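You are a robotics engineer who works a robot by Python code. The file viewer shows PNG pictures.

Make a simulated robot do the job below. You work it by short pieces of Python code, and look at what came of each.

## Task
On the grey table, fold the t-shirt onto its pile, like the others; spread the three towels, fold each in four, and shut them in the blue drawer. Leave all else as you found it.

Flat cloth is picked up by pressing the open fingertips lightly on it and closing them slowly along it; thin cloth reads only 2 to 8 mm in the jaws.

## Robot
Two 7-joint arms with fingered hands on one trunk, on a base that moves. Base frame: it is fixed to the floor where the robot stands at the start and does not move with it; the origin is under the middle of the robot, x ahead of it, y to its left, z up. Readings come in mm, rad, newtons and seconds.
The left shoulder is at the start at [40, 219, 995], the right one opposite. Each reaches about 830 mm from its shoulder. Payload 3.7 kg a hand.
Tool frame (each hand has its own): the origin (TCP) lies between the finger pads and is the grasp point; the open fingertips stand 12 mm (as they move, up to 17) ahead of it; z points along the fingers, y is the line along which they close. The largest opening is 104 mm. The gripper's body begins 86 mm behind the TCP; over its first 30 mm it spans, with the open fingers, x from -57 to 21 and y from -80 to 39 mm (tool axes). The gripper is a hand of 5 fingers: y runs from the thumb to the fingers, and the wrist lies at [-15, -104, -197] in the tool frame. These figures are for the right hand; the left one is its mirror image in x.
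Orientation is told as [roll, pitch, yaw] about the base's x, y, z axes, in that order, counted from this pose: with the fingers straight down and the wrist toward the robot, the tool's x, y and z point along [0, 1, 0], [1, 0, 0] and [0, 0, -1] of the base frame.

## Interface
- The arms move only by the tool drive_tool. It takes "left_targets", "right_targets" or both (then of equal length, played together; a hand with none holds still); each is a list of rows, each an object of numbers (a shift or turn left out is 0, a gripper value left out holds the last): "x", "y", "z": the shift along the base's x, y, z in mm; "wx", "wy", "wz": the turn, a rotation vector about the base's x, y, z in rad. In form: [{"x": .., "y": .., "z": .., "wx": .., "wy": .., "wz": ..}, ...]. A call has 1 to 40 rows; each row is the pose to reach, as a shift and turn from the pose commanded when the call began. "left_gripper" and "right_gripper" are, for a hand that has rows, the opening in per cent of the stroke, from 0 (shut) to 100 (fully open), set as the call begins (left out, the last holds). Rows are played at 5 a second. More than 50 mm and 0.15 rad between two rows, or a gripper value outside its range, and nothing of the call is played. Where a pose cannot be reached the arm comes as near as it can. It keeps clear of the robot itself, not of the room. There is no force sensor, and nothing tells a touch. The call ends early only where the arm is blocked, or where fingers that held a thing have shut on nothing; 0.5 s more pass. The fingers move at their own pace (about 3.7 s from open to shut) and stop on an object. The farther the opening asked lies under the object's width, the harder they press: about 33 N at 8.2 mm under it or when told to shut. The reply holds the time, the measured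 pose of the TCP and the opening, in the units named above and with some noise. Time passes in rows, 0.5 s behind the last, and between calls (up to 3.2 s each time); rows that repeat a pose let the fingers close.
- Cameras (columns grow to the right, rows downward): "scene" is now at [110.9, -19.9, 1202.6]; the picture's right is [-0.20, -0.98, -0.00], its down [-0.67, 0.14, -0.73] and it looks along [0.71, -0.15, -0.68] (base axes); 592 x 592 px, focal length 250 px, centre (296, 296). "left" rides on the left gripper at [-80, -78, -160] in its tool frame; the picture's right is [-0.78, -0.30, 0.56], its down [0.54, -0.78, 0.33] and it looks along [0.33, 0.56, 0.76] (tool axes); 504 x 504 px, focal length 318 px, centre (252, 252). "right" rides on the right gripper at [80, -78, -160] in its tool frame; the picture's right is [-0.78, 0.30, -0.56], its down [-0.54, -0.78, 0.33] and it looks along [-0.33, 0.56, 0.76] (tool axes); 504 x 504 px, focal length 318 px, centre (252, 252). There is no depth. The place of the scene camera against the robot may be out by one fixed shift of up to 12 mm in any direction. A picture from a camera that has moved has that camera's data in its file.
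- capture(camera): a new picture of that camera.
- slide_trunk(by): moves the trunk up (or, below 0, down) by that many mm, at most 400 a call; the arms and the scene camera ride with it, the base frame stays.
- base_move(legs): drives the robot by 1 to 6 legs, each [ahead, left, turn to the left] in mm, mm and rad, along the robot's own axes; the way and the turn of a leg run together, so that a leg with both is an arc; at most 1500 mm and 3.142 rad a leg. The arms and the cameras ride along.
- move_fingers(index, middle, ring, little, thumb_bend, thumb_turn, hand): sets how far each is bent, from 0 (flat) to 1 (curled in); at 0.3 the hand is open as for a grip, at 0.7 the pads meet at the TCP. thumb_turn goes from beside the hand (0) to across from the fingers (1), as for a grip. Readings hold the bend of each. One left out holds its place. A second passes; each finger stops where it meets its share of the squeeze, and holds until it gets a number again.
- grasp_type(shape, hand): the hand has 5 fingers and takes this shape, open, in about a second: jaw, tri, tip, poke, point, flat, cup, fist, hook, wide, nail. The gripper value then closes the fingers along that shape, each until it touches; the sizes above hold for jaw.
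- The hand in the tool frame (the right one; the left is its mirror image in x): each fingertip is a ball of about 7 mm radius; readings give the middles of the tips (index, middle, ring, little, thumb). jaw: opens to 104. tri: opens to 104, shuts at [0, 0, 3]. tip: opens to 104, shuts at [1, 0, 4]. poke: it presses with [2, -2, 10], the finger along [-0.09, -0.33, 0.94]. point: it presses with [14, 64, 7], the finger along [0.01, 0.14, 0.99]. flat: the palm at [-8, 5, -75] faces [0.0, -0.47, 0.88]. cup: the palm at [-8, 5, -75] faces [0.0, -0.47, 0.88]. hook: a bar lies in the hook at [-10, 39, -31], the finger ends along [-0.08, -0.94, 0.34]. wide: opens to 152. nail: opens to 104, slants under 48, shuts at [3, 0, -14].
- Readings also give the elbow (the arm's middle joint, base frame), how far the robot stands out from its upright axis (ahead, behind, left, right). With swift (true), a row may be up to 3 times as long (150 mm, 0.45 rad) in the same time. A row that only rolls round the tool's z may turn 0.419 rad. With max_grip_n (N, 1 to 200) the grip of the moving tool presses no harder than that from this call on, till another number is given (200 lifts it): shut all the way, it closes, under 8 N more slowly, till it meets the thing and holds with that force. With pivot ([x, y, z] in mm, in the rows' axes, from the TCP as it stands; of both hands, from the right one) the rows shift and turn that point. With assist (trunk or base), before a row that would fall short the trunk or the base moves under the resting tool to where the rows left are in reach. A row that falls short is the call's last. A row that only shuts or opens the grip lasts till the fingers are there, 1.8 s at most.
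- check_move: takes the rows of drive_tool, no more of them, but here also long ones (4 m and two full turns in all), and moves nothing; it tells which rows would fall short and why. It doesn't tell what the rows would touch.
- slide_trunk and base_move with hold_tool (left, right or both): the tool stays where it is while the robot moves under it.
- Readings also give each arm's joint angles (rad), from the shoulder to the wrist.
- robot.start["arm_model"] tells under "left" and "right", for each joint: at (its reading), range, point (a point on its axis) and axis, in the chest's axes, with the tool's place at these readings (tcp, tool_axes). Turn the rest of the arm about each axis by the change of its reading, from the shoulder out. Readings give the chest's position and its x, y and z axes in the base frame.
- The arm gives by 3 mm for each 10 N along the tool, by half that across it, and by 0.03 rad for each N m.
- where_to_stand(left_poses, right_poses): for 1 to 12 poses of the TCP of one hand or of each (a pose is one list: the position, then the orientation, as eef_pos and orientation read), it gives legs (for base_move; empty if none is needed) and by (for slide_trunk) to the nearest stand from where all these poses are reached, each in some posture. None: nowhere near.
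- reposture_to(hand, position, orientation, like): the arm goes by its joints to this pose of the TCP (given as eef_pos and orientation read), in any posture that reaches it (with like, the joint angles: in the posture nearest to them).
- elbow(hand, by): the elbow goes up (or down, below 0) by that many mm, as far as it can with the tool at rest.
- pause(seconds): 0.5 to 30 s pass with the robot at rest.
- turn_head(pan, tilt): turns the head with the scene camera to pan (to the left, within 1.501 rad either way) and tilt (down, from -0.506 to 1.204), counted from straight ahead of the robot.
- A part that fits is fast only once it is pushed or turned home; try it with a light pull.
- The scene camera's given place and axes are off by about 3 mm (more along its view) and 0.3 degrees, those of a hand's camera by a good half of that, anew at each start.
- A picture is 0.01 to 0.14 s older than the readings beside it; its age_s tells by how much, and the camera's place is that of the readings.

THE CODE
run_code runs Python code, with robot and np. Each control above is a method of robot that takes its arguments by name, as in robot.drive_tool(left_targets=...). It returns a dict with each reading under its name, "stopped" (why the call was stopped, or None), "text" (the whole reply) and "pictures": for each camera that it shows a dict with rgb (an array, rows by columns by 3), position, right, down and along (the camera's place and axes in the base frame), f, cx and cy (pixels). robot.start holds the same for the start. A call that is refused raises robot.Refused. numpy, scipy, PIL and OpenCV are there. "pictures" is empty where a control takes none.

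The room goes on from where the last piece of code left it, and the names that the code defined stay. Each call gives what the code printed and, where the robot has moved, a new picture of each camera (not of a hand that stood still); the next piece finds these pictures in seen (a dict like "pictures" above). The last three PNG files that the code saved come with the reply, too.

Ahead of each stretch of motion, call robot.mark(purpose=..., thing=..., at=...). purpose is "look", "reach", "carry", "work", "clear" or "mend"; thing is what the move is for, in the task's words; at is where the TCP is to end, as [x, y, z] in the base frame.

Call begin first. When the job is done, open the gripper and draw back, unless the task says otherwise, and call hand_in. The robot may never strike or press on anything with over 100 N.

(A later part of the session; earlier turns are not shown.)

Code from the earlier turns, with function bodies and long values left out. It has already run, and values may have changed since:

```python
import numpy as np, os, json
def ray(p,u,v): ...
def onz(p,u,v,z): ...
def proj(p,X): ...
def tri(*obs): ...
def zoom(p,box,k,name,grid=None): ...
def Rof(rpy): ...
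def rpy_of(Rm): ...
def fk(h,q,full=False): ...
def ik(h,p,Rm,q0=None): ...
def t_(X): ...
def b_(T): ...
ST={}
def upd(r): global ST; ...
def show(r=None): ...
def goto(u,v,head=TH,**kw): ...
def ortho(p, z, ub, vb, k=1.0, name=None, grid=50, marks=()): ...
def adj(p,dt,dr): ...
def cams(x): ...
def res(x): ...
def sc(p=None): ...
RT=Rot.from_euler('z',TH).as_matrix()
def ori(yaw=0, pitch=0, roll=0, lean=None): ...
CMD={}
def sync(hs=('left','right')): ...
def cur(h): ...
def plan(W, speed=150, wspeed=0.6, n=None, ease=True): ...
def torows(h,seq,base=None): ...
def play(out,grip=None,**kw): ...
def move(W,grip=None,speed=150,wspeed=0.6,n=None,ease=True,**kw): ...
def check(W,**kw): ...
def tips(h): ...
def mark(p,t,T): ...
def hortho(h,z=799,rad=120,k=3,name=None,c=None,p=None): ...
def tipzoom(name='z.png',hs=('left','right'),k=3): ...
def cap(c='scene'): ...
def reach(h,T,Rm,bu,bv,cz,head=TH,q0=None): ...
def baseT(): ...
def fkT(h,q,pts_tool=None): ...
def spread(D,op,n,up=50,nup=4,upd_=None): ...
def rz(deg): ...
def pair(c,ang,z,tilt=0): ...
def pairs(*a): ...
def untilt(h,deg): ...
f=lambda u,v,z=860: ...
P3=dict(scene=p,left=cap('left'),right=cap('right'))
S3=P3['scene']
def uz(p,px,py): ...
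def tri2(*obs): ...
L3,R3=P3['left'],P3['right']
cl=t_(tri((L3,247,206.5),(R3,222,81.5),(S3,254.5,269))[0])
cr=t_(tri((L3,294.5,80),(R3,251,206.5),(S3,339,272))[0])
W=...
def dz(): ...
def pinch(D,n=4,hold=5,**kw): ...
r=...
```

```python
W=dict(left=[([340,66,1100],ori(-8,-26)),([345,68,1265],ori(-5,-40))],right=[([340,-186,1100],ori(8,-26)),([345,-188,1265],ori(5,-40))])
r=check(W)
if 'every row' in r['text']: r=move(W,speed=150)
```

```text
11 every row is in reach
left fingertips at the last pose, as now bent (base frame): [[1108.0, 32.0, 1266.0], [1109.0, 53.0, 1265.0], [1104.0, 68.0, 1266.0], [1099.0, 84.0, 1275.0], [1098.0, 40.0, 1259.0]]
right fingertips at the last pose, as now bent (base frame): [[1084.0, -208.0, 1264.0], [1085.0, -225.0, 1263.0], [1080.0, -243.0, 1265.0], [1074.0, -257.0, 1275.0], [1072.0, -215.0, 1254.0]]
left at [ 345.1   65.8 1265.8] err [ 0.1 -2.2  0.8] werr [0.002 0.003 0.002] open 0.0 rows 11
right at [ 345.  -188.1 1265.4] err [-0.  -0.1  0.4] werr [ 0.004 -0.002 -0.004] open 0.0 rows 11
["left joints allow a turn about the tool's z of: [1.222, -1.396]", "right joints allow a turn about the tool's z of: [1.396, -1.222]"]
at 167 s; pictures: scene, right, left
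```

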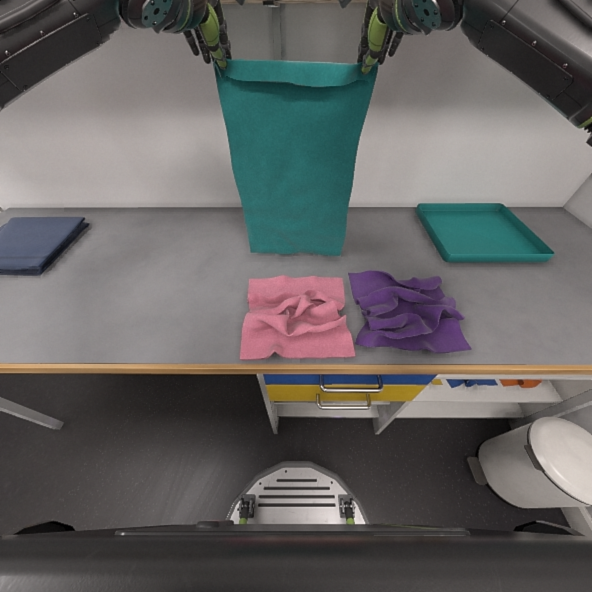

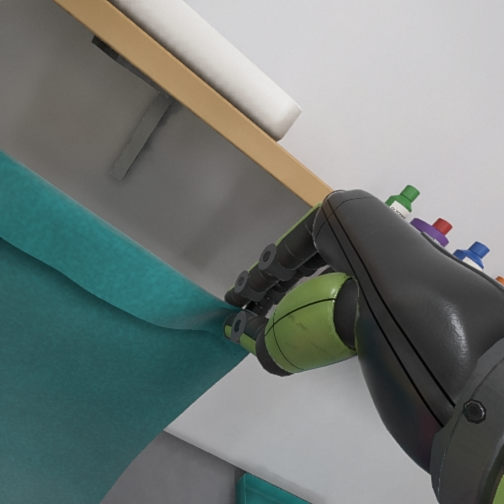

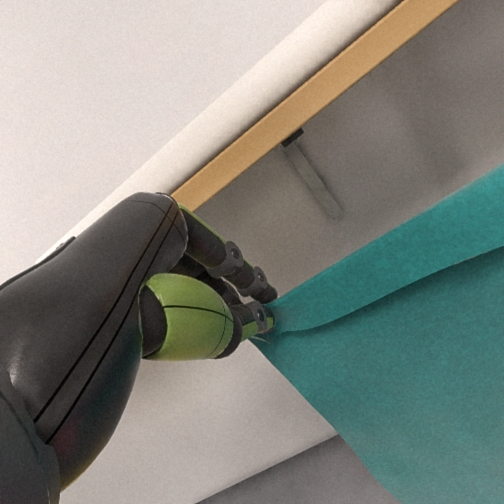

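```python
def onu(p,px,py,u):
    o,d=ray(p,px,py);o=t_(o);d=RT.T@d;return o+d*(u-o[0])/d[0]
s_=sc()
for n,uv in dict(bl=(251,252),br=(343,254),tl=(213,64),tr=(378,66),ml=(233,165),mr=(356,165),cuff=(296,85)).items(): print(n,onu(s_,*uv,350).round(),t_(onz(s_,*uv,800)).round())
zoom(s_,(200,200,400,290),6,'a.png',10)
```

```text
bl [350.  79. 831.] [389.  88. 800.]
br [ 350. -207.  822.] [ 377. -213.  800.]
tl [ 350.   88. 1260.] [4816. 1182.  800.]
tr [ 350. -211. 1256.] [ 4511. -1221.   800.]
ml [ 350.   85. 1087.] [1094.  265.  800.]
mr [ 350. -201. 1086.] [1087. -368.  800.]
cuff [ 350.  -62. 1230.] [3180.  -61.  800.]
at 167 s; pictures: a.png
```

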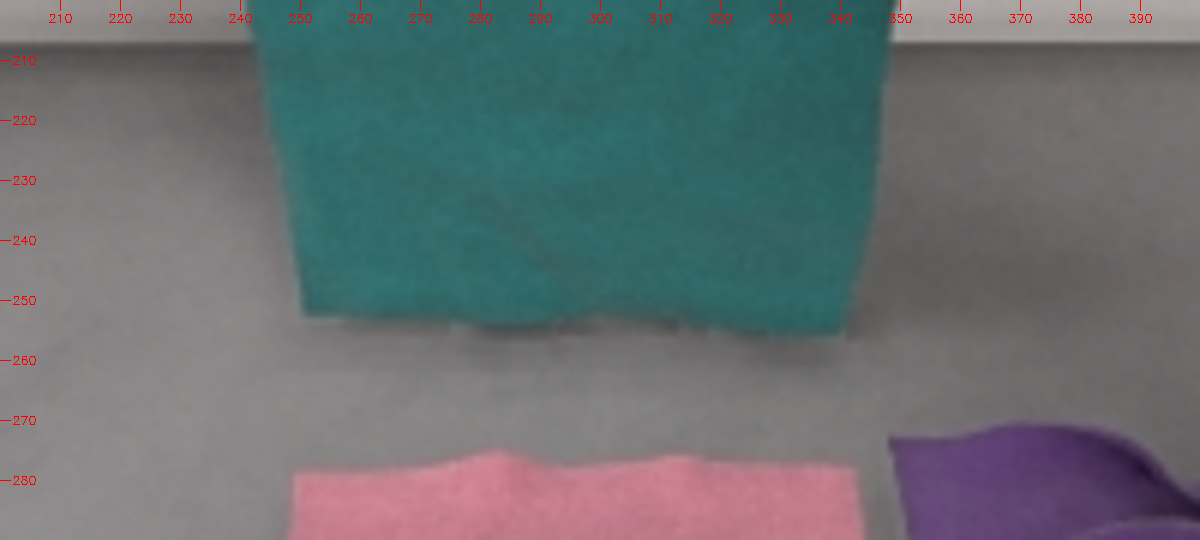

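```python
r=move(dict(left=[([335,68,1315],None)],right=[([335,-188,1315],None)]),speed=110)
p=cap()
for n,uv in dict(tl=(213,64)).items(): pass
zoom(p,(200,180,400,290),5,'a.png',10)
bu,bv,cz,a=baseT()
goto(-370,bv+460);sync();show()
```

```text
left at [ 335.1   66.6 1316.3] err [ 0.1 -1.4  1.3] werr [0.002 0.002 0.002] open 0.0 rows 3
right at [ 334.7 -188.1 1315.4] err [-0.3 -0.1  0.4] werr [ 0.004 -0.002 -0.002] open 0.0 rows 3
["left joints allow a turn about the tool's z of: [1.047, -1.222]", "right joints allow a turn about the tool's z of: [1.222, -1.047]"]
t 177.1 stopped None base [412.9, 420.0, -0.074] chest z 1135.9
left T [ 334.2  522.4 1316.1] rpy [0.005, -0.697, -0.166] open 0.0 jaw q [2.087, 0.449, -1.546, 1.171, 1.011, -0.937, 0.843] elb [ -74.  735. 1282.]
right T [ 333.9  268.1 1315.5] rpy [0.003, -0.7, 0.005] open 0.0 jaw q [2.009, 0.447, -1.401, 1.183, 0.922, -1.004, 0.806] elb [ -64.   58. 1264.]
at 177 s; pictures: scene, right, left, a.png
```

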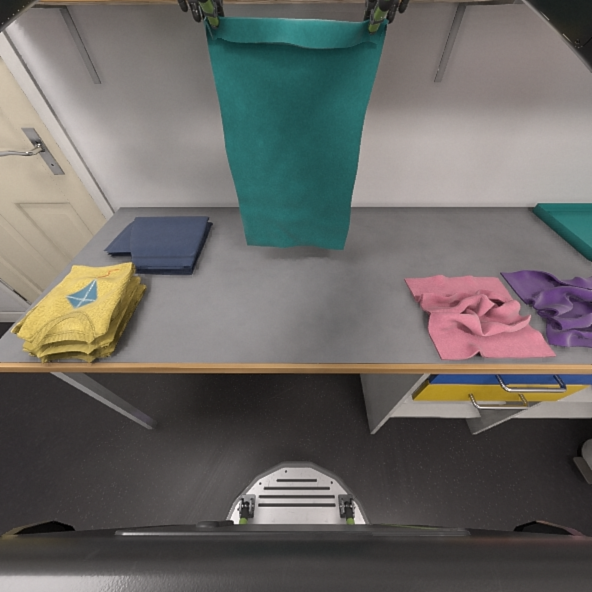

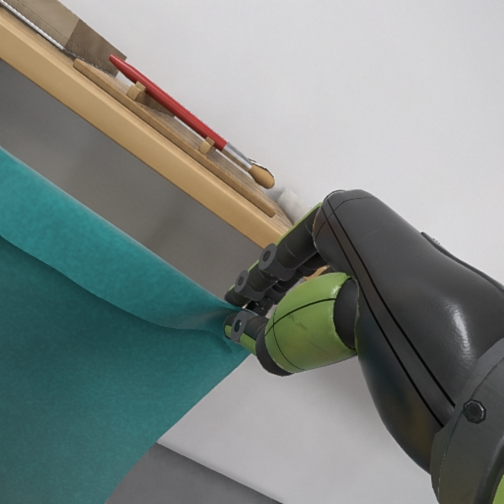

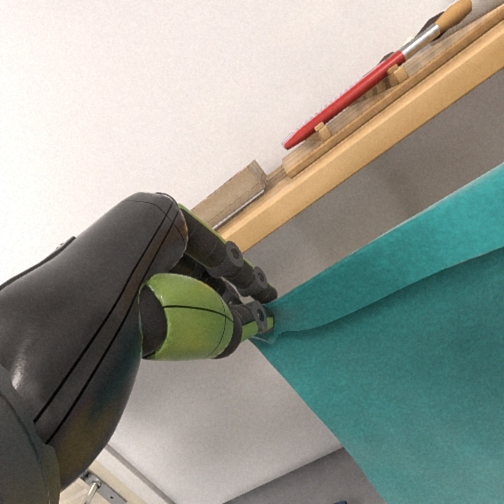

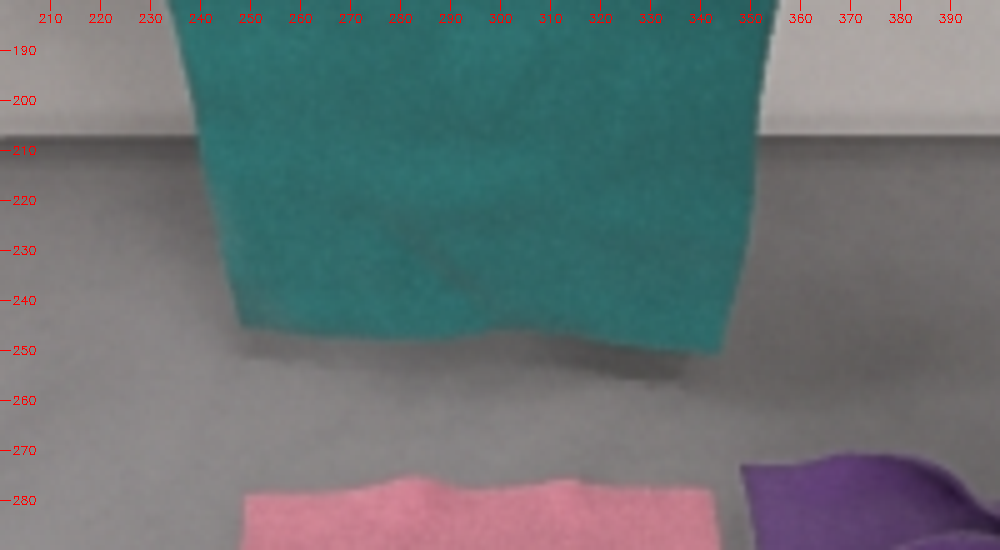

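```python
def both(vc,half,*pts):
    W=dict(left=[],right=[])
    for u,z,pitch,yw in pts:
        W['left'].append(([u,vc+half,z],ori(-yw,pitch)));W['right'].append(([u,vc-half,z],ori(yw,pitch)))
    return W
W=both(395,128,(120,1300,-25,8),(-12,1275,-15,10),(-15,1228,-12,10),(40,1188,-10,10),(150,1085,-5,8),(265,975,0,6))
r=check(W)
if 'every row' in r['text']:
    r=move(W,speed=[190,160,110,120,150,150])
    bu,bv,cz,a=baseT()
    goto(-210,bv);sync();show()
    ortho(cap(),801,(-60,600),(150,650),1.5,'a.png')
```

```text
26 every row is in reach
left fingertips at the last pose, as now bent (base frame): [[1062.0, 494.0, 969.0], [1062.0, 516.0, 970.0], [1060.0, 530.0, 975.0], [1063.0, 545.0, 987.0], [1051.0, 504.0, 972.0]]
right fingertips at the last pose, as now bent (base frame): [[1039.0, 255.0, 970.0], [1039.0, 238.0, 969.0], [1036.0, 220.0, 975.0], [1038.0, 206.0, 987.0], [1023.0, 248.0, 972.0]]
left at [264.8 524.9 975.1] err [-0.2  1.9  0.1] werr [-0.007  0.003 -0.005] open 0.0 rows 26
right at [265.2 270.1 975.2] err [0.2 3.1 0.2] werr [ 0.005 -0.002 -0.002] open 0.0 rows 26
["left joints allow a turn about the tool's z of: [1.396, -1.571]", "right joints allow a turn about the tool's z of: [1.571, -1.396]"]
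t 186.9 stopped None base [573.4, 409.2, -0.078] chest z 1136.5
left T [425.1 521.8 975.2] rpy [-0.007, 0.0, -0.188] open 0.0 jaw q [1.731, 0.529, -1.705, 1.393, 1.241, -1.08, 0.871] elb [ 111.  758. 1180.]
right T [424.6 267.4 975.1] rpy [0.005, -0.003, 0.024] open 0.0 jaw q [1.641, 0.536, -1.562, 1.4, 1.15, -1.161, 0.852] elb [ 112.   32. 1157.]
at 188 s; pictures: scene, right, left, a.png
```

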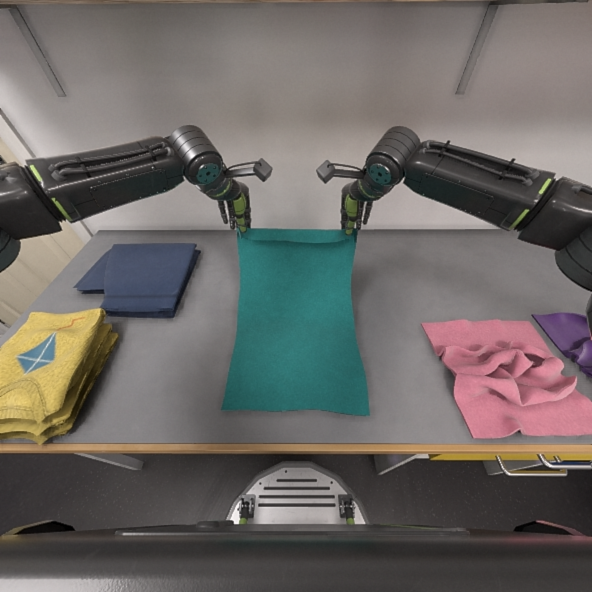

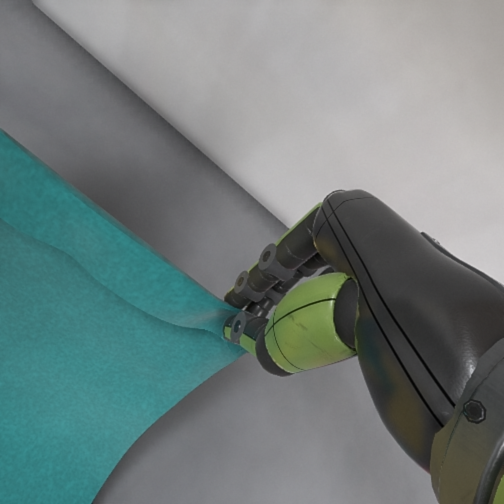

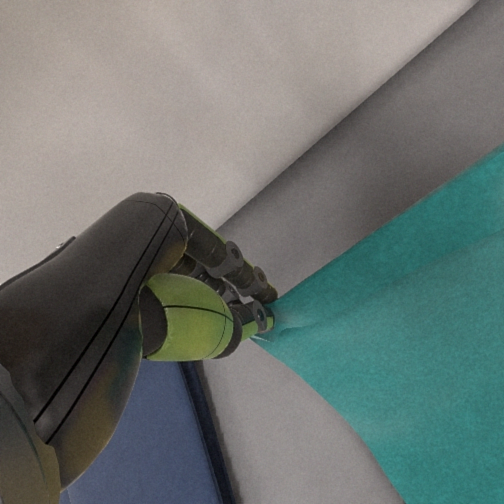

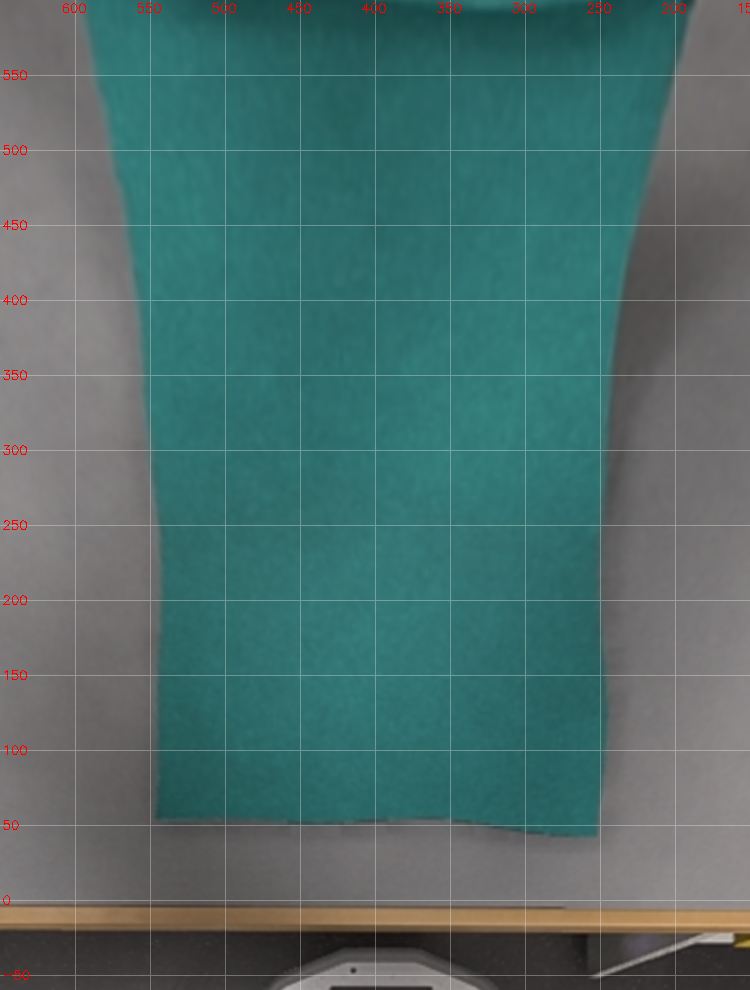

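```python
r=move(both(395,127,(455,920,3,6),(470,858,6,6)),speed=120)
bu,bv,cz,a=baseT()
goto(-180,bv);sync()
r=move(both(395,127,(510,820,4,6)),speed=60)
ortho(cap(),801,(-60,600),(150,650),1.5,'a.png')
```

```text
left at [469.9 522.  858.1] err [-0.1 -0.   0.1] werr [-0.    -0.002 -0.005] open 0.0 rows 6
right at [470.7 268.6 857.5] err [ 0.7  0.6 -0.5] werr [-0.002 -0.004 -0.002] open 0.0 rows 6
["left joints allow a turn about the tool's z of: [0.698, -0.873]", "right joints allow a turn about the tool's z of: [0.873, -0.698]"]
left at [509.8 521.1 820.3] err [-0.2 -0.9  0.3] werr [0.    0.001 0.002] open 0.0 rows 4
right at [509.8 267.9 819.8] err [-0.2 -0.1 -0.2] werr [-0.  0.  0.] open 0.0 rows 4
["left joints allow a turn about the tool's z of: [0.524, -0.873]", "right joints allow a turn about the tool's z of: [0.873, -0.524]"]
at 193 s; pictures: scene, right, left, a.png
```

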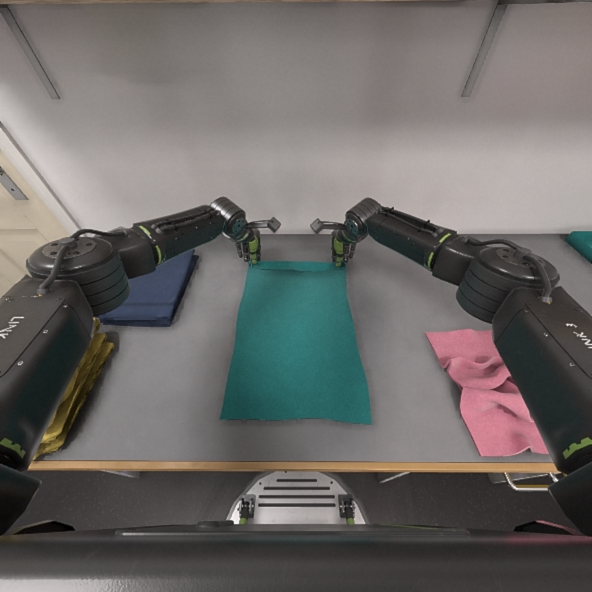

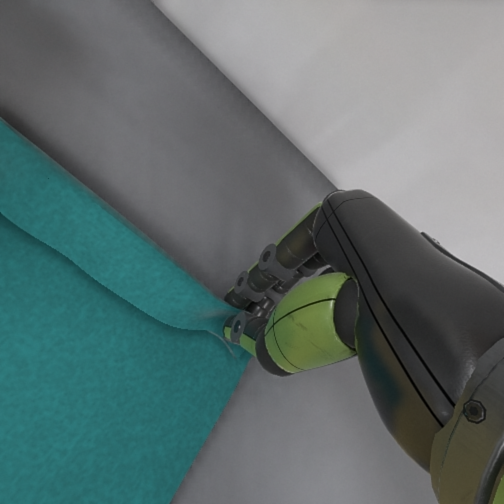

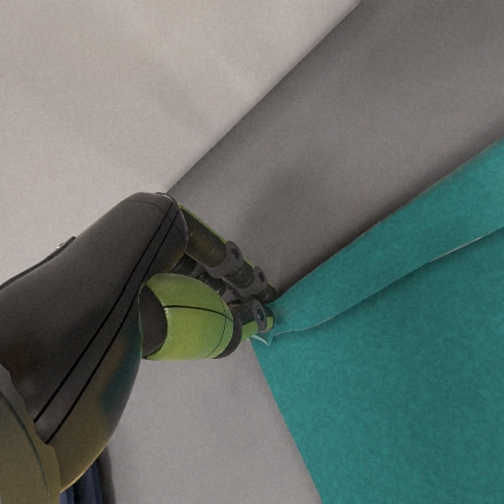

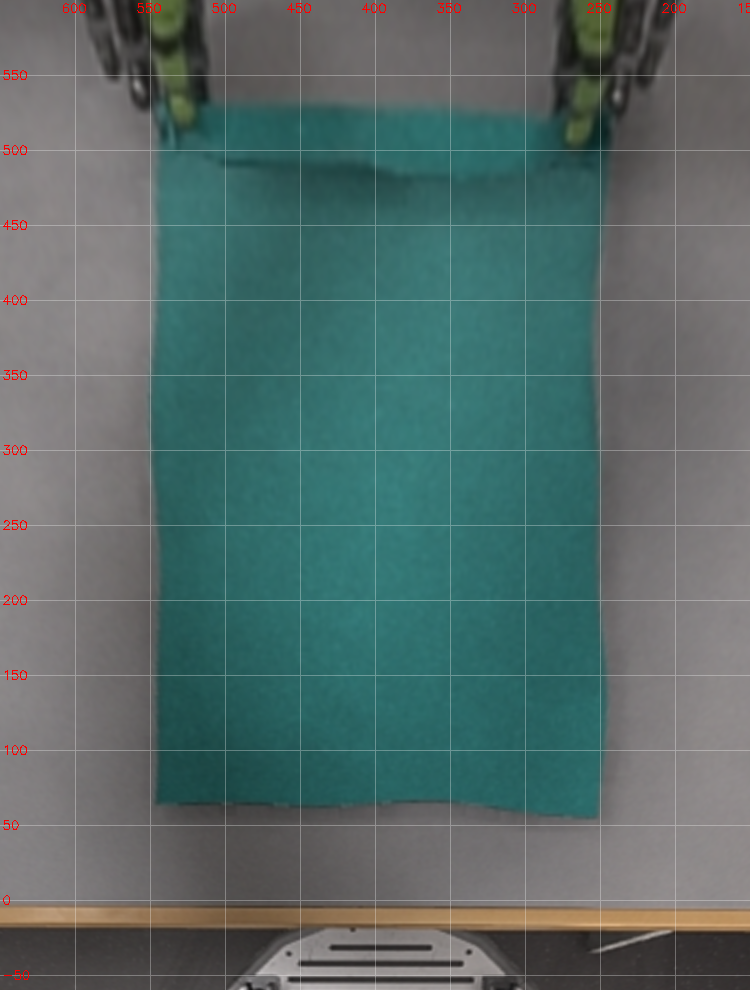

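```python
mark("clear","teal towel",[560,522,880])
W=both(395,127,(514,819,-2,6),(530,819,-9,6),(572,821,-17,6),(560,880,-17,8))
r=check(W)
if 'every row' in r['text']:
    r=move(W,grip=dict(left=30,right=30),speed=[8,35,60,100])
    ortho(cap(),801,(-60,620),(150,650),1.5,'a.png')
```

```text
6 every row is in reach
left fingertips at the last pose, as now bent (base frame): [[1356.0, 468.0, 878.0], [1357.0, 490.0, 878.0], [1354.0, 505.0, 881.0], [1355.0, 520.0, 893.0], [1345.0, 478.0, 877.0]]
right fingertips at the last pose, as now bent (base frame): [[1331.0, 231.0, 877.0], [1333.0, 215.0, 877.0], [1330.0, 196.0, 881.0], [1329.0, 182.0, 893.0], [1317.0, 224.0, 874.0]]
left at [559.2 522.1 880.8] err [-0.8  0.1  0.8] werr [-0.003 -0.003  0.003] open 30.4 rows 12
right at [558.8 267.8 881. ] err [-1.2 -0.2  1. ] werr [ 0.    -0.001 -0.002] open 32.3 rows 12
["left joints allow a turn about the tool's z of: [0.175, -1.047]", "right joints allow a turn about the tool's z of: [1.222, -0.175]"]
at 196 s; pictures: scene, right, left, a.png
```

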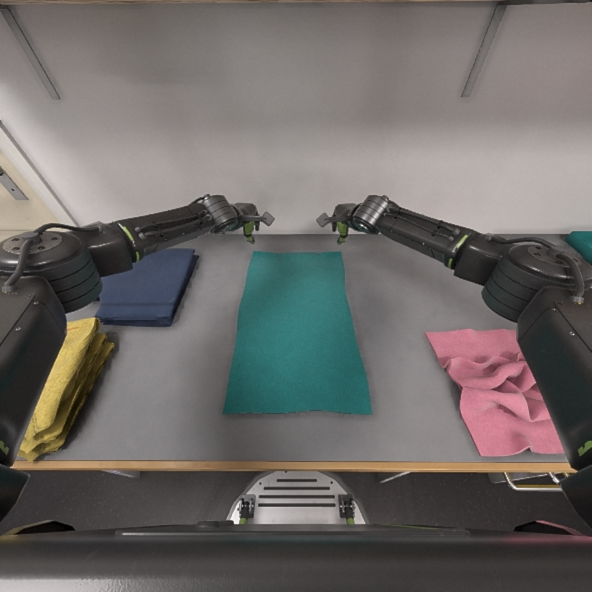

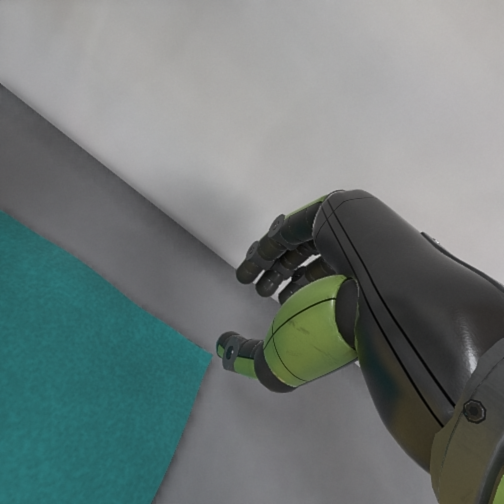

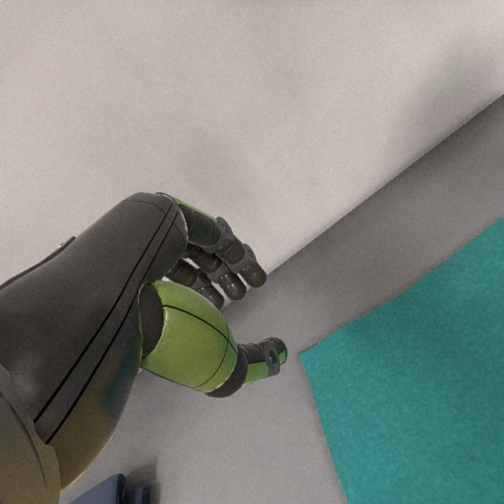

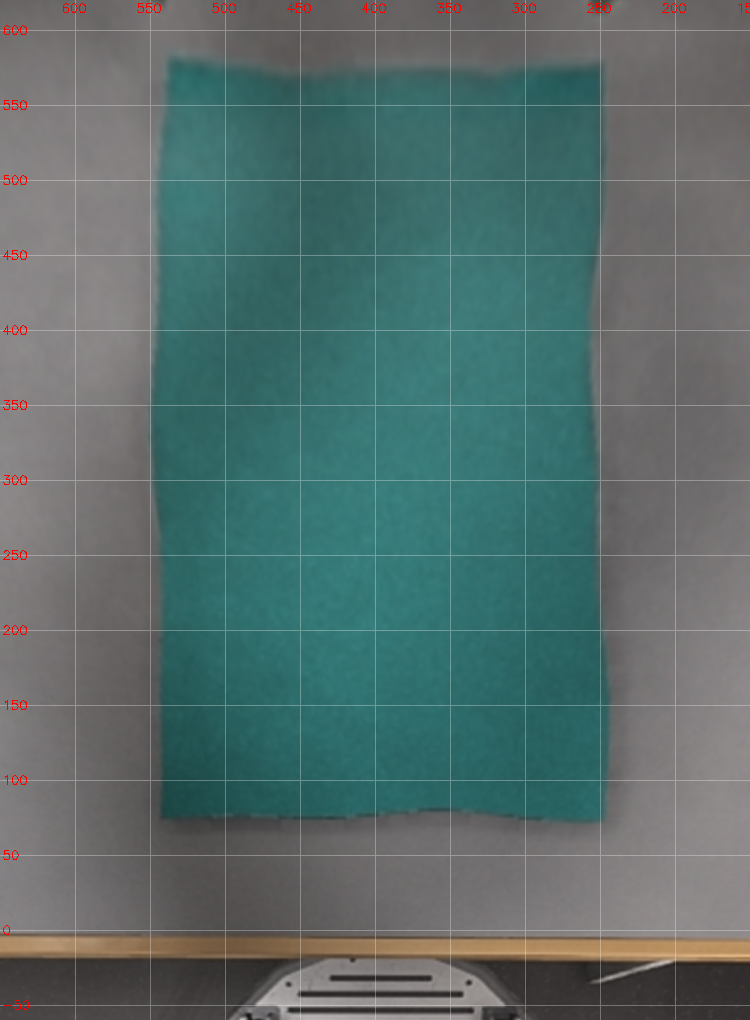

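```python
mark("reach","pink towel",[232,56,812])
goto(-330,-25);sync()
W=dict(left=[([270,62,885],ori(-10,-5)),([233,55,836],ori(-12))],right=[([275,-172,885],ori(10,-5)),([240,-175,836],ori(12))])
r=move(W,grip=dict(left=36,right=36),speed=[150,100])
hortho('left',z=802,name='a.png',p=cap('left'));hortho('right',z=802,name='b.png',p=cap('right'))
```

```text
left at [232.6  55.3 835.9] err [-0.4  0.3 -0.1] werr [-0.005  0.001  0.   ] open 38.4 rows 8
right at [ 239.5 -174.2  836. ] err [-0.5  0.8  0. ] werr [ 0.002  0.002 -0.003] open 37.2 rows 8
["left joints allow a turn about the tool's z of: [1.92, -2.269]", "right joints allow a turn about the tool's z of: [2.443, -1.92]"]
at 201 s; pictures: scene, right, left, a.png, b.png
```

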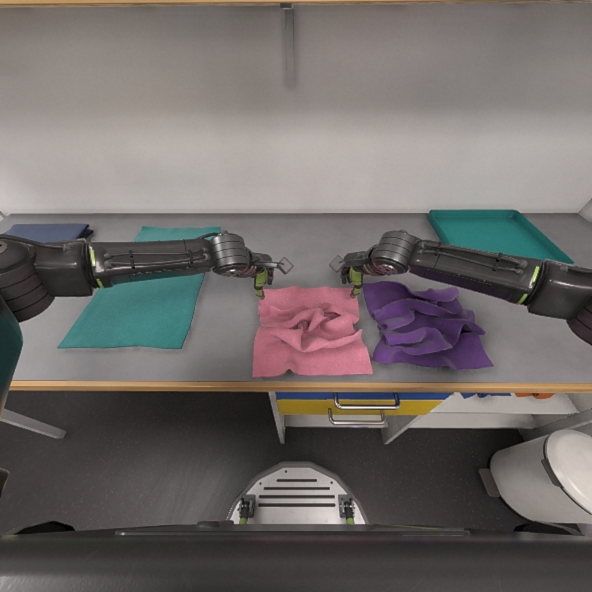

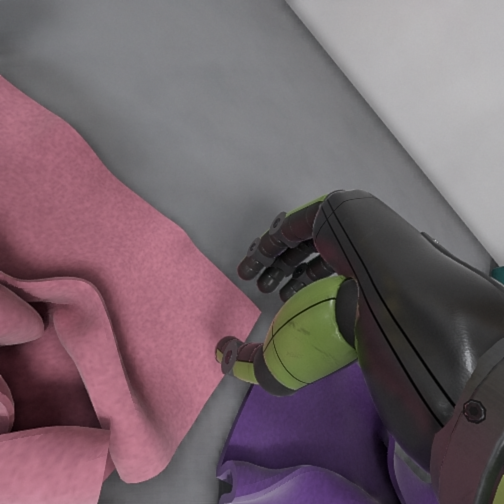

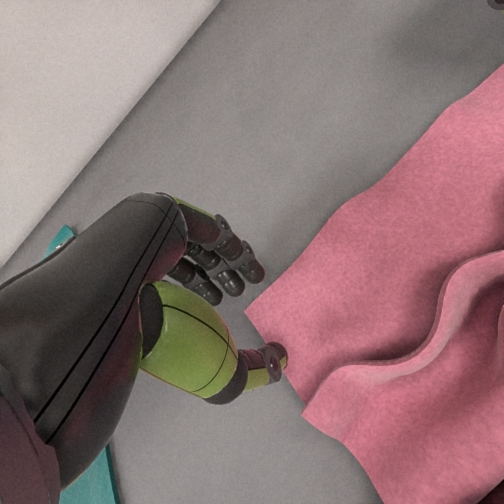

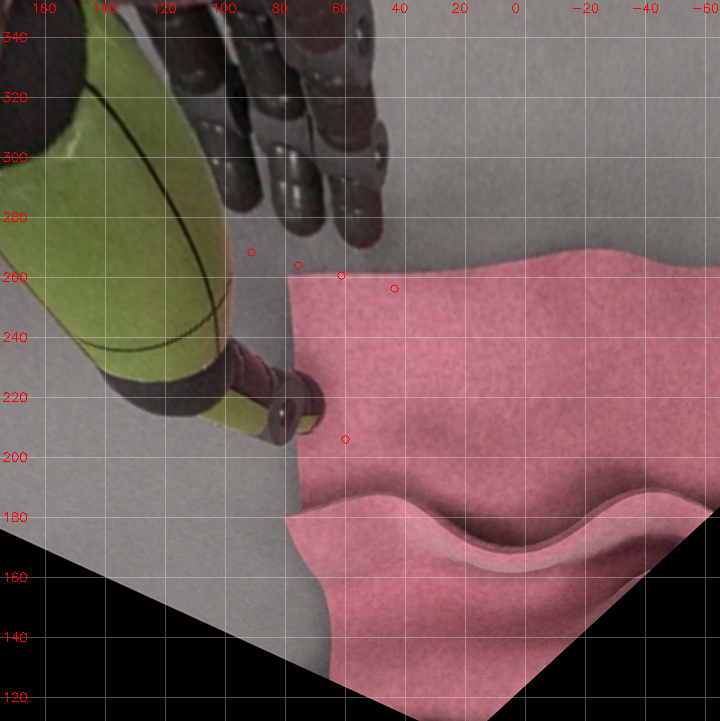

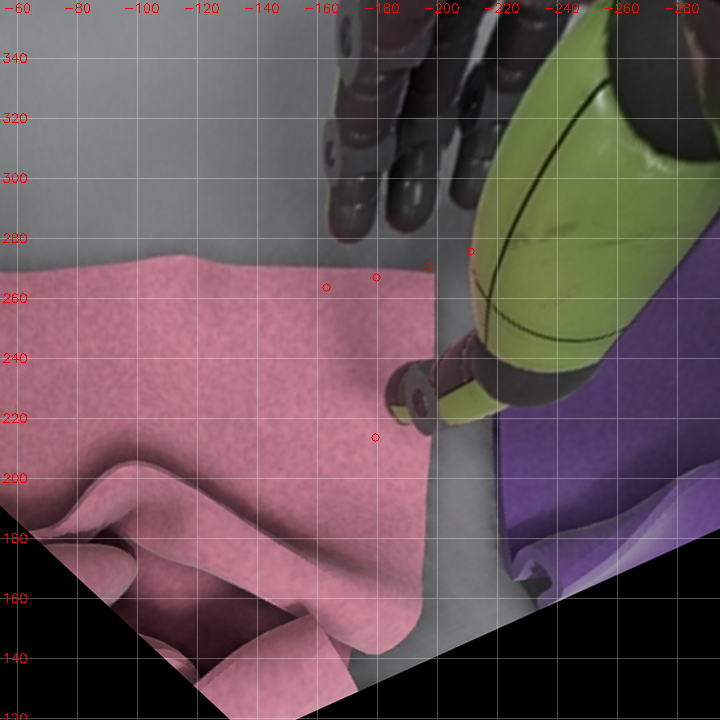

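```python
r=move(dict(left=[([230,56,808],None)],right=[([238,-177,808],None)]),speed=35)
d=dz();print(d)
if min(d)>0.8 and max(d)<6:
    r=pinch(dict(left=[-6,1,d[0]-3],right=[-6,-1,d[1]-3]),n=4,hold=5)
    mark("work","pink towel",[460,150,818])
    W=dict(left=[([222,60,860],None),([195,66,980],ori(-10,-5))],right=[([228,-180,860],None),([195,-184,980],ori(10,-5))])
    r=move(W,speed=120)
```

```text
left at [229.1  55.8 809.4] err [-0.9 -0.2  1.4] werr [-0.002 -0.002 -0.002] open 38.6 rows 5
right at [ 238.5 -176.2  811.1] err [0.5 0.8 3.1] werr [ 0.002 -0.002 -0.003] open 37.7 rows 5
["left joints allow a turn about the tool's z of: [0.524, -2.094]", "right joints allow a turn about the tool's z of: [2.269, -1.92]"]
[np.float64(1.4), np.float64(3.1)]
left at [224.1  57.3 809. ] err [0.1 0.3 2.6] werr [ 0.003 -0.003 -0.002] open 0.0 rows 9
right at [ 232.9 -176.7  811. ] err [0.9 1.3 2.9] werr [ 0.004 -0.001 -0.003] open 5.0 rows 9
["left joints allow a turn about the tool's z of: [0.524, -2.269]", "right joints allow a turn about the tool's z of: [2.443, -1.92]"]
left at [194.7  66.3 980.2] err [-0.3  0.3  0.2] werr [-0.001  0.006 -0.004] open 0.0 rows 8
right at [ 195.1 -183.2  980.4] err [0.1 0.8 0.4] werr [-0.003 -0.002 -0.002] open 0.0 rows 8
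["left joints allow a turn about the tool's z of: [3.491, -2.269]", "right joints allow a turn about the tool's z of: [2.269, -3.491]"]
at 208 s; pictures: scene, right, left
```

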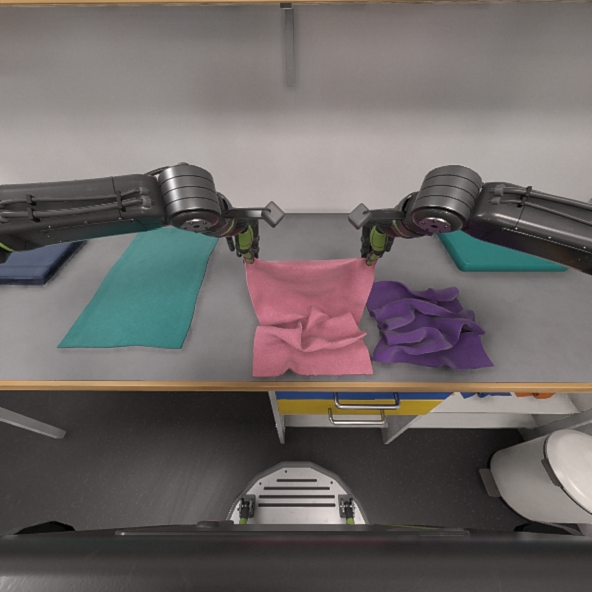

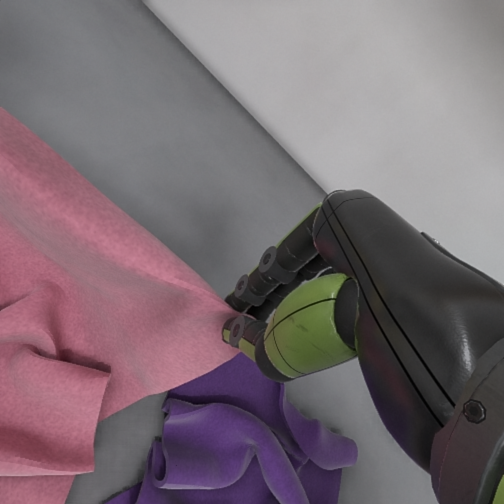

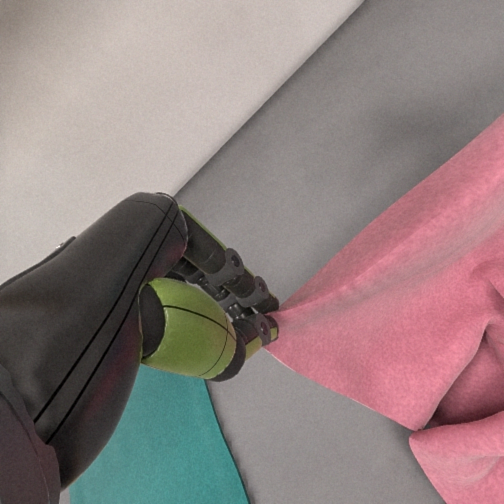

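```python
def both2(half,*pts):
    W=dict(left=[],right=[])
    for u,vc,z,pitch,yw in pts:
        W['left'].append(([u,vc+half,z],ori(-yw,pitch)));W['right'].append(([u,vc-half,z],ori(yw,pitch)))
    return W
W=both2(126,(110,-55,1150,-8,10),(30,-25,1285,-8,12),(-5,20,1292,-8,12))
W2=both2(126,(-14,25,1250,-8,12),(40,25,1192,-8,10),(150,25,1080,-8,10),(270,25,960,-8,8),(350,25,885,-8,6))
r=check({h:W[h]+W2[h] for h in W})
if 'every row' in r['text']:
    r=move(W,speed=[160,150,90])
```

```text
33 every row is in reach
left fingertips at the last pose, as now bent (base frame): [[1112.0, 117.0, 882.0], [1114.0, 135.0, 882.0], [1115.0, 151.0, 885.0], [1118.0, 165.0, 898.0], [1100.0, 125.0, 881.0]]
right fingertips at the last pose, as now bent (base frame): [[1093.0, -121.0, 882.0], [1093.0, -138.0, 881.0], [1092.0, -155.0, 884.0], [1092.0, -170.0, 897.0], [1077.0, -126.0, 880.0]]
left at [  -5.8  146.8 1291.9] err [-0.8  0.8 -0.1] werr [ 0.002 -0.001 -0.001] open 0.0 rows 15
right at [  -4.8 -104.8 1292.4] err [0.2 1.2 0.4] werr [-0.003 -0.003 -0.002] open 0.0 rows 15
["left joints allow a turn about the tool's z of: [2.269, -1.396]", "right joints allow a turn about the tool's z of: [1.571, -2.443]"]
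at 212 s; pictures: scene, right, left
```

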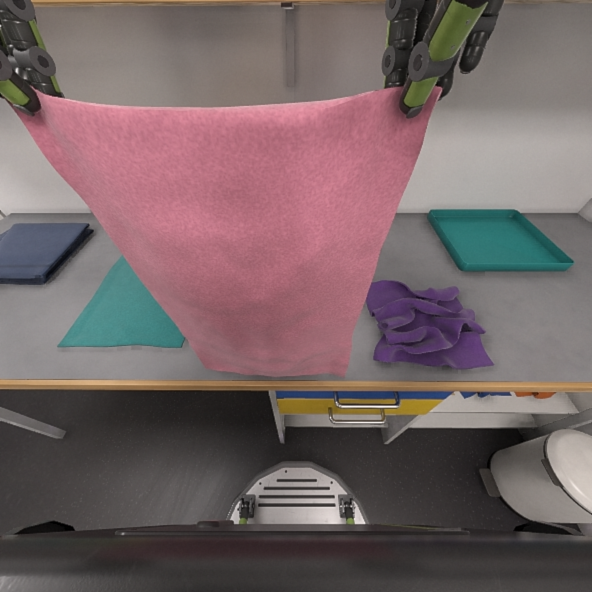

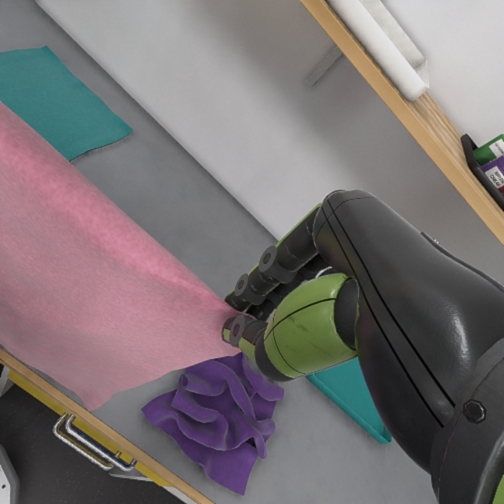

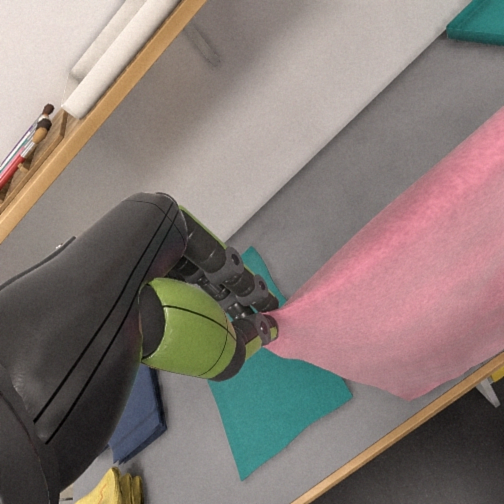

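```python
W2=both2(127,(-24,25,1272,-8,12),(-20,25,1240,-8,12),(40,25,1188,-8,10),(150,25,1080,-8,10),(270,25,960,-8,8),(340,25,890,-8,6))
r=move(W2,speed=[70,80,120,150,150,140])
bu,bv,cz,a=baseT()
goto(-258,bv+10);sync();show()
ortho(cap(),801,(-60,620),(-250,300),1.5,'a.png')
```

```text
left at [340.3 152.  890.3] err [0.3 0.  0.3] werr [0.002 0.003 0.001] open 0.0 rows 22
right at [ 341.1 -101.6  889.5] err [ 1.1  0.4 -0.5] werr [-0.005  0.003  0.002] open 0.0 rows 22
["left joints allow a turn about the tool's z of: [1.222, -1.571]", "right joints allow a turn about the tool's z of: [1.396, -1.222]"]
t 224.0 stopped None base [495.0, 4.0, -0.072] chest z 1137.3
left T [412.8 161.  889.8] rpy [0.001, -0.138, -0.183] open 0.0 jaw q [1.494, 0.618, -1.656, 1.349, 0.944, -0.843, 0.894] elb [  52.  368. 1115.]
right T [413.4 -91.8 889.5] rpy [-0.005, -0.136, 0.03] open 0.0 jaw q [1.56, 0.367, -1.773, 1.269, 0.916, -0.897, 1.112] elb [  88. -333. 1130.]
at 225 s; pictures: scene, right, left, a.png
```

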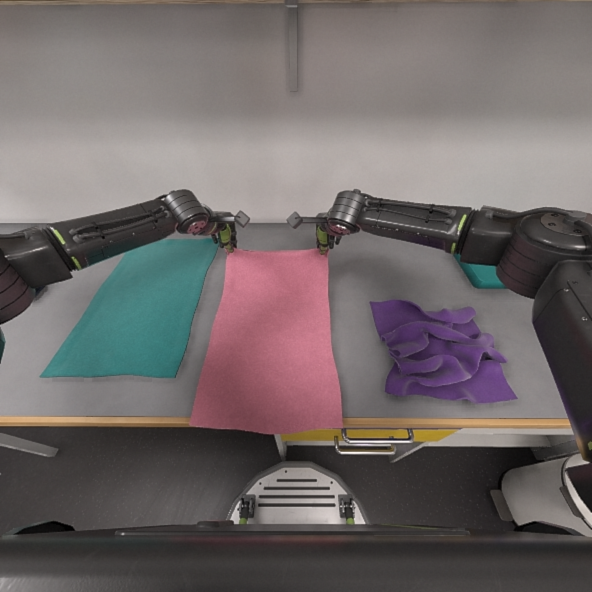

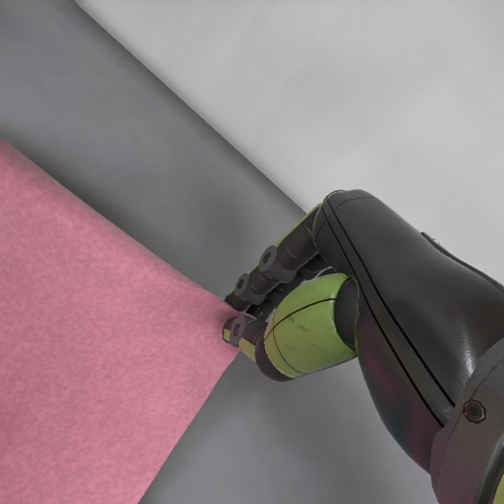

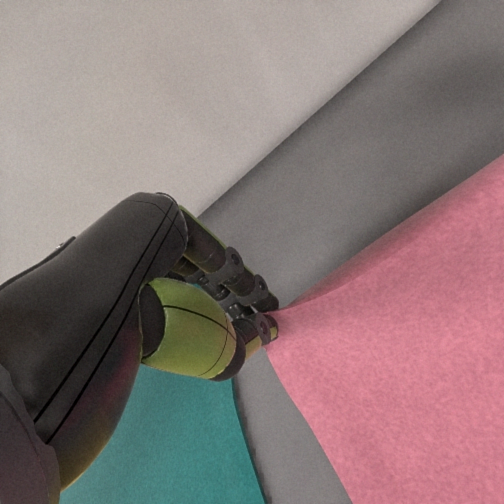

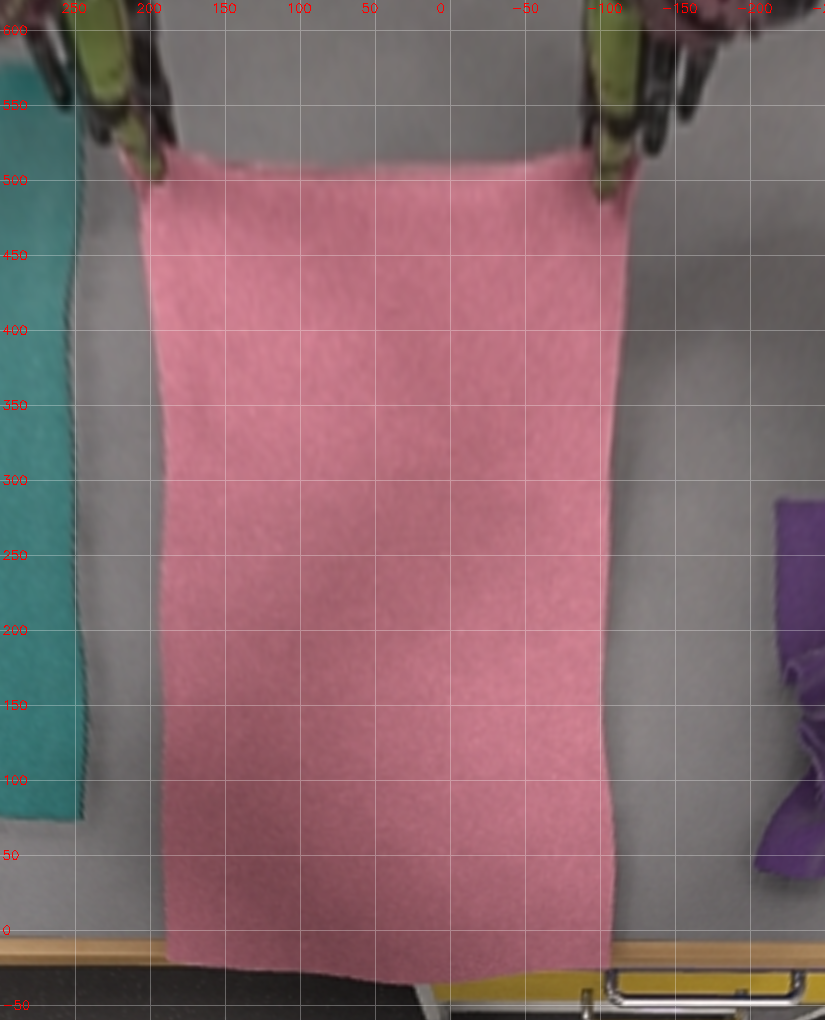

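```python
W=both2(127,(440,37,850,-5,6),(456,38,817,-2,6))
r=move(W,speed=70)
ortho(cap(),801,(-60,620),(-250,300),1.5,'a.png')
```

```text
left at [454.9 165.3 817.5] err [-1.1  0.3  0.5] werr [-0.    -0.002  0.004] open 0.0 rows 7
right at [456.6 -88.1 820.7] err [0.6 0.9 3.7] werr [ 0.006 -0.007  0.003] open 0.0 rows 7
["left joints allow a turn about the tool's z of: [0.349, -0.873]", "right joints allow a turn about the tool's z of: [0.524, -0.349]"]
at 227 s; pictures: scene, right, left, a.png
```

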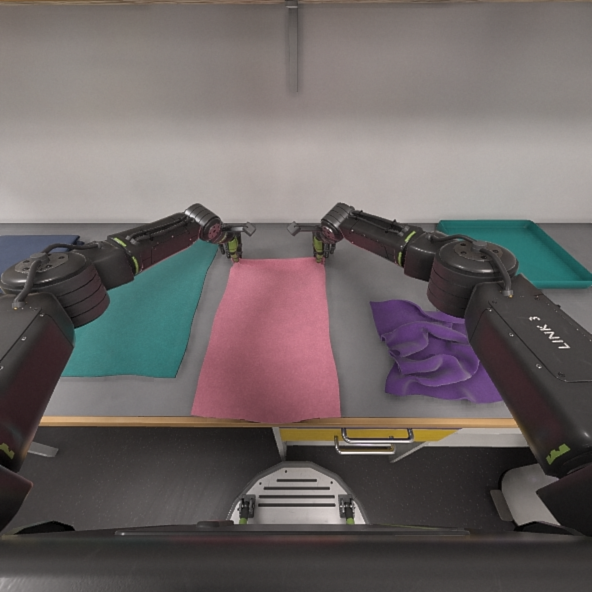

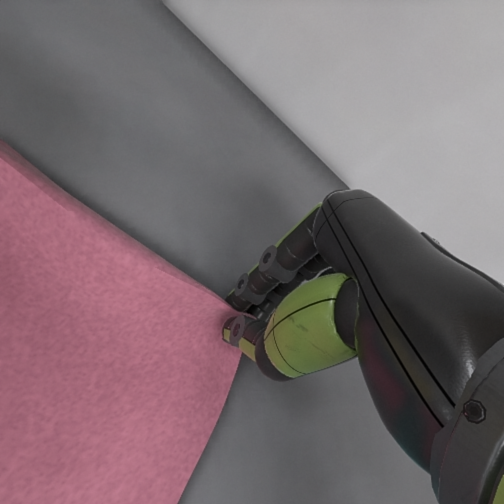

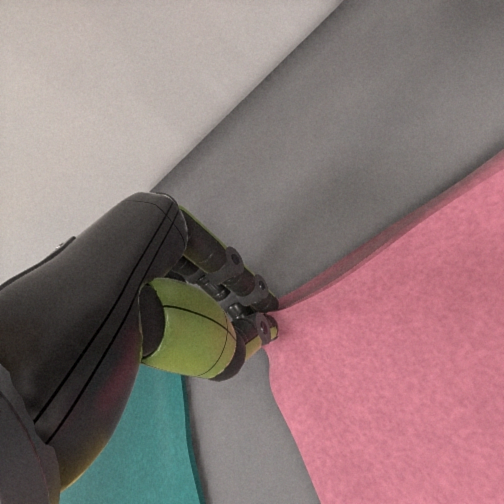

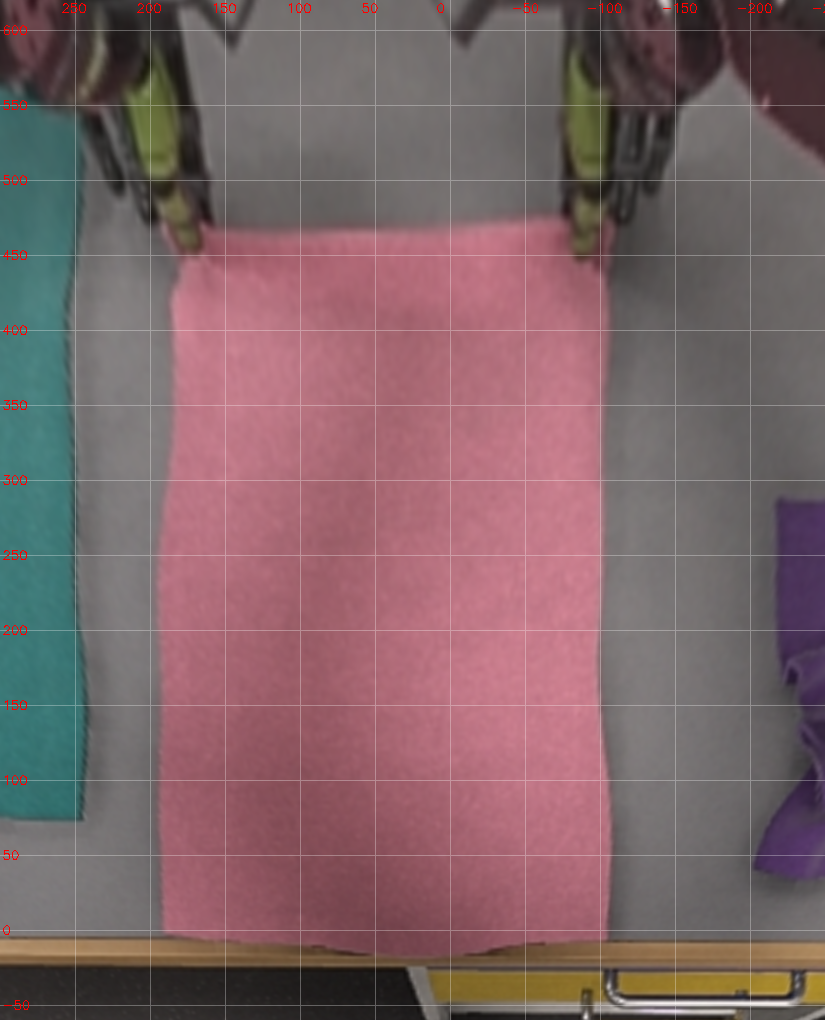

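```python
r=move(both2(127,(468,38,824,-6,6)),speed=40)
mark("clear","pink towel",[480,165,890])
r=move(both2(127,(476,38,824,-8,6),(486,38,826,-10,6),(478,38,890,-10,8)),grip=dict(left=38,right=38),speed=[14,16,100])
ortho(cap(),801,(-60,620),(-250,300),1.5,'a.png')
```

```text
left at [468.  164.7 824.4] err [ 0.  -0.3  0.4] werr [-0.002  0.002 -0.   ] open 0.0 rows 2
right at [468.3 -88.6 824.2] err [0.3 0.4 0.2] werr [-0.002  0.001  0.003] open 0.0 rows 2
["left joints allow a turn about the tool's z of: [0.175, -1.047]", "right joints allow a turn about the tool's z of: [0.698, -0.175]"]
left at [477.3 165.7 890.6] err [-0.7  0.7  0.6] werr [ 0.002 -0.001  0.006] open 39.9 rows 10
right at [477.3 -88.8 890.5] err [-0.7  0.2  0.5] werr [ 0.004 -0.001 -0.003] open 39.5 rows 10
["left joints allow a turn about the tool's z of: [0.175, -1.222]", "right joints allow a turn about the tool's z of: [0.873, -0.349]"]
at 230 s; pictures: scene, right, left, a.png
```

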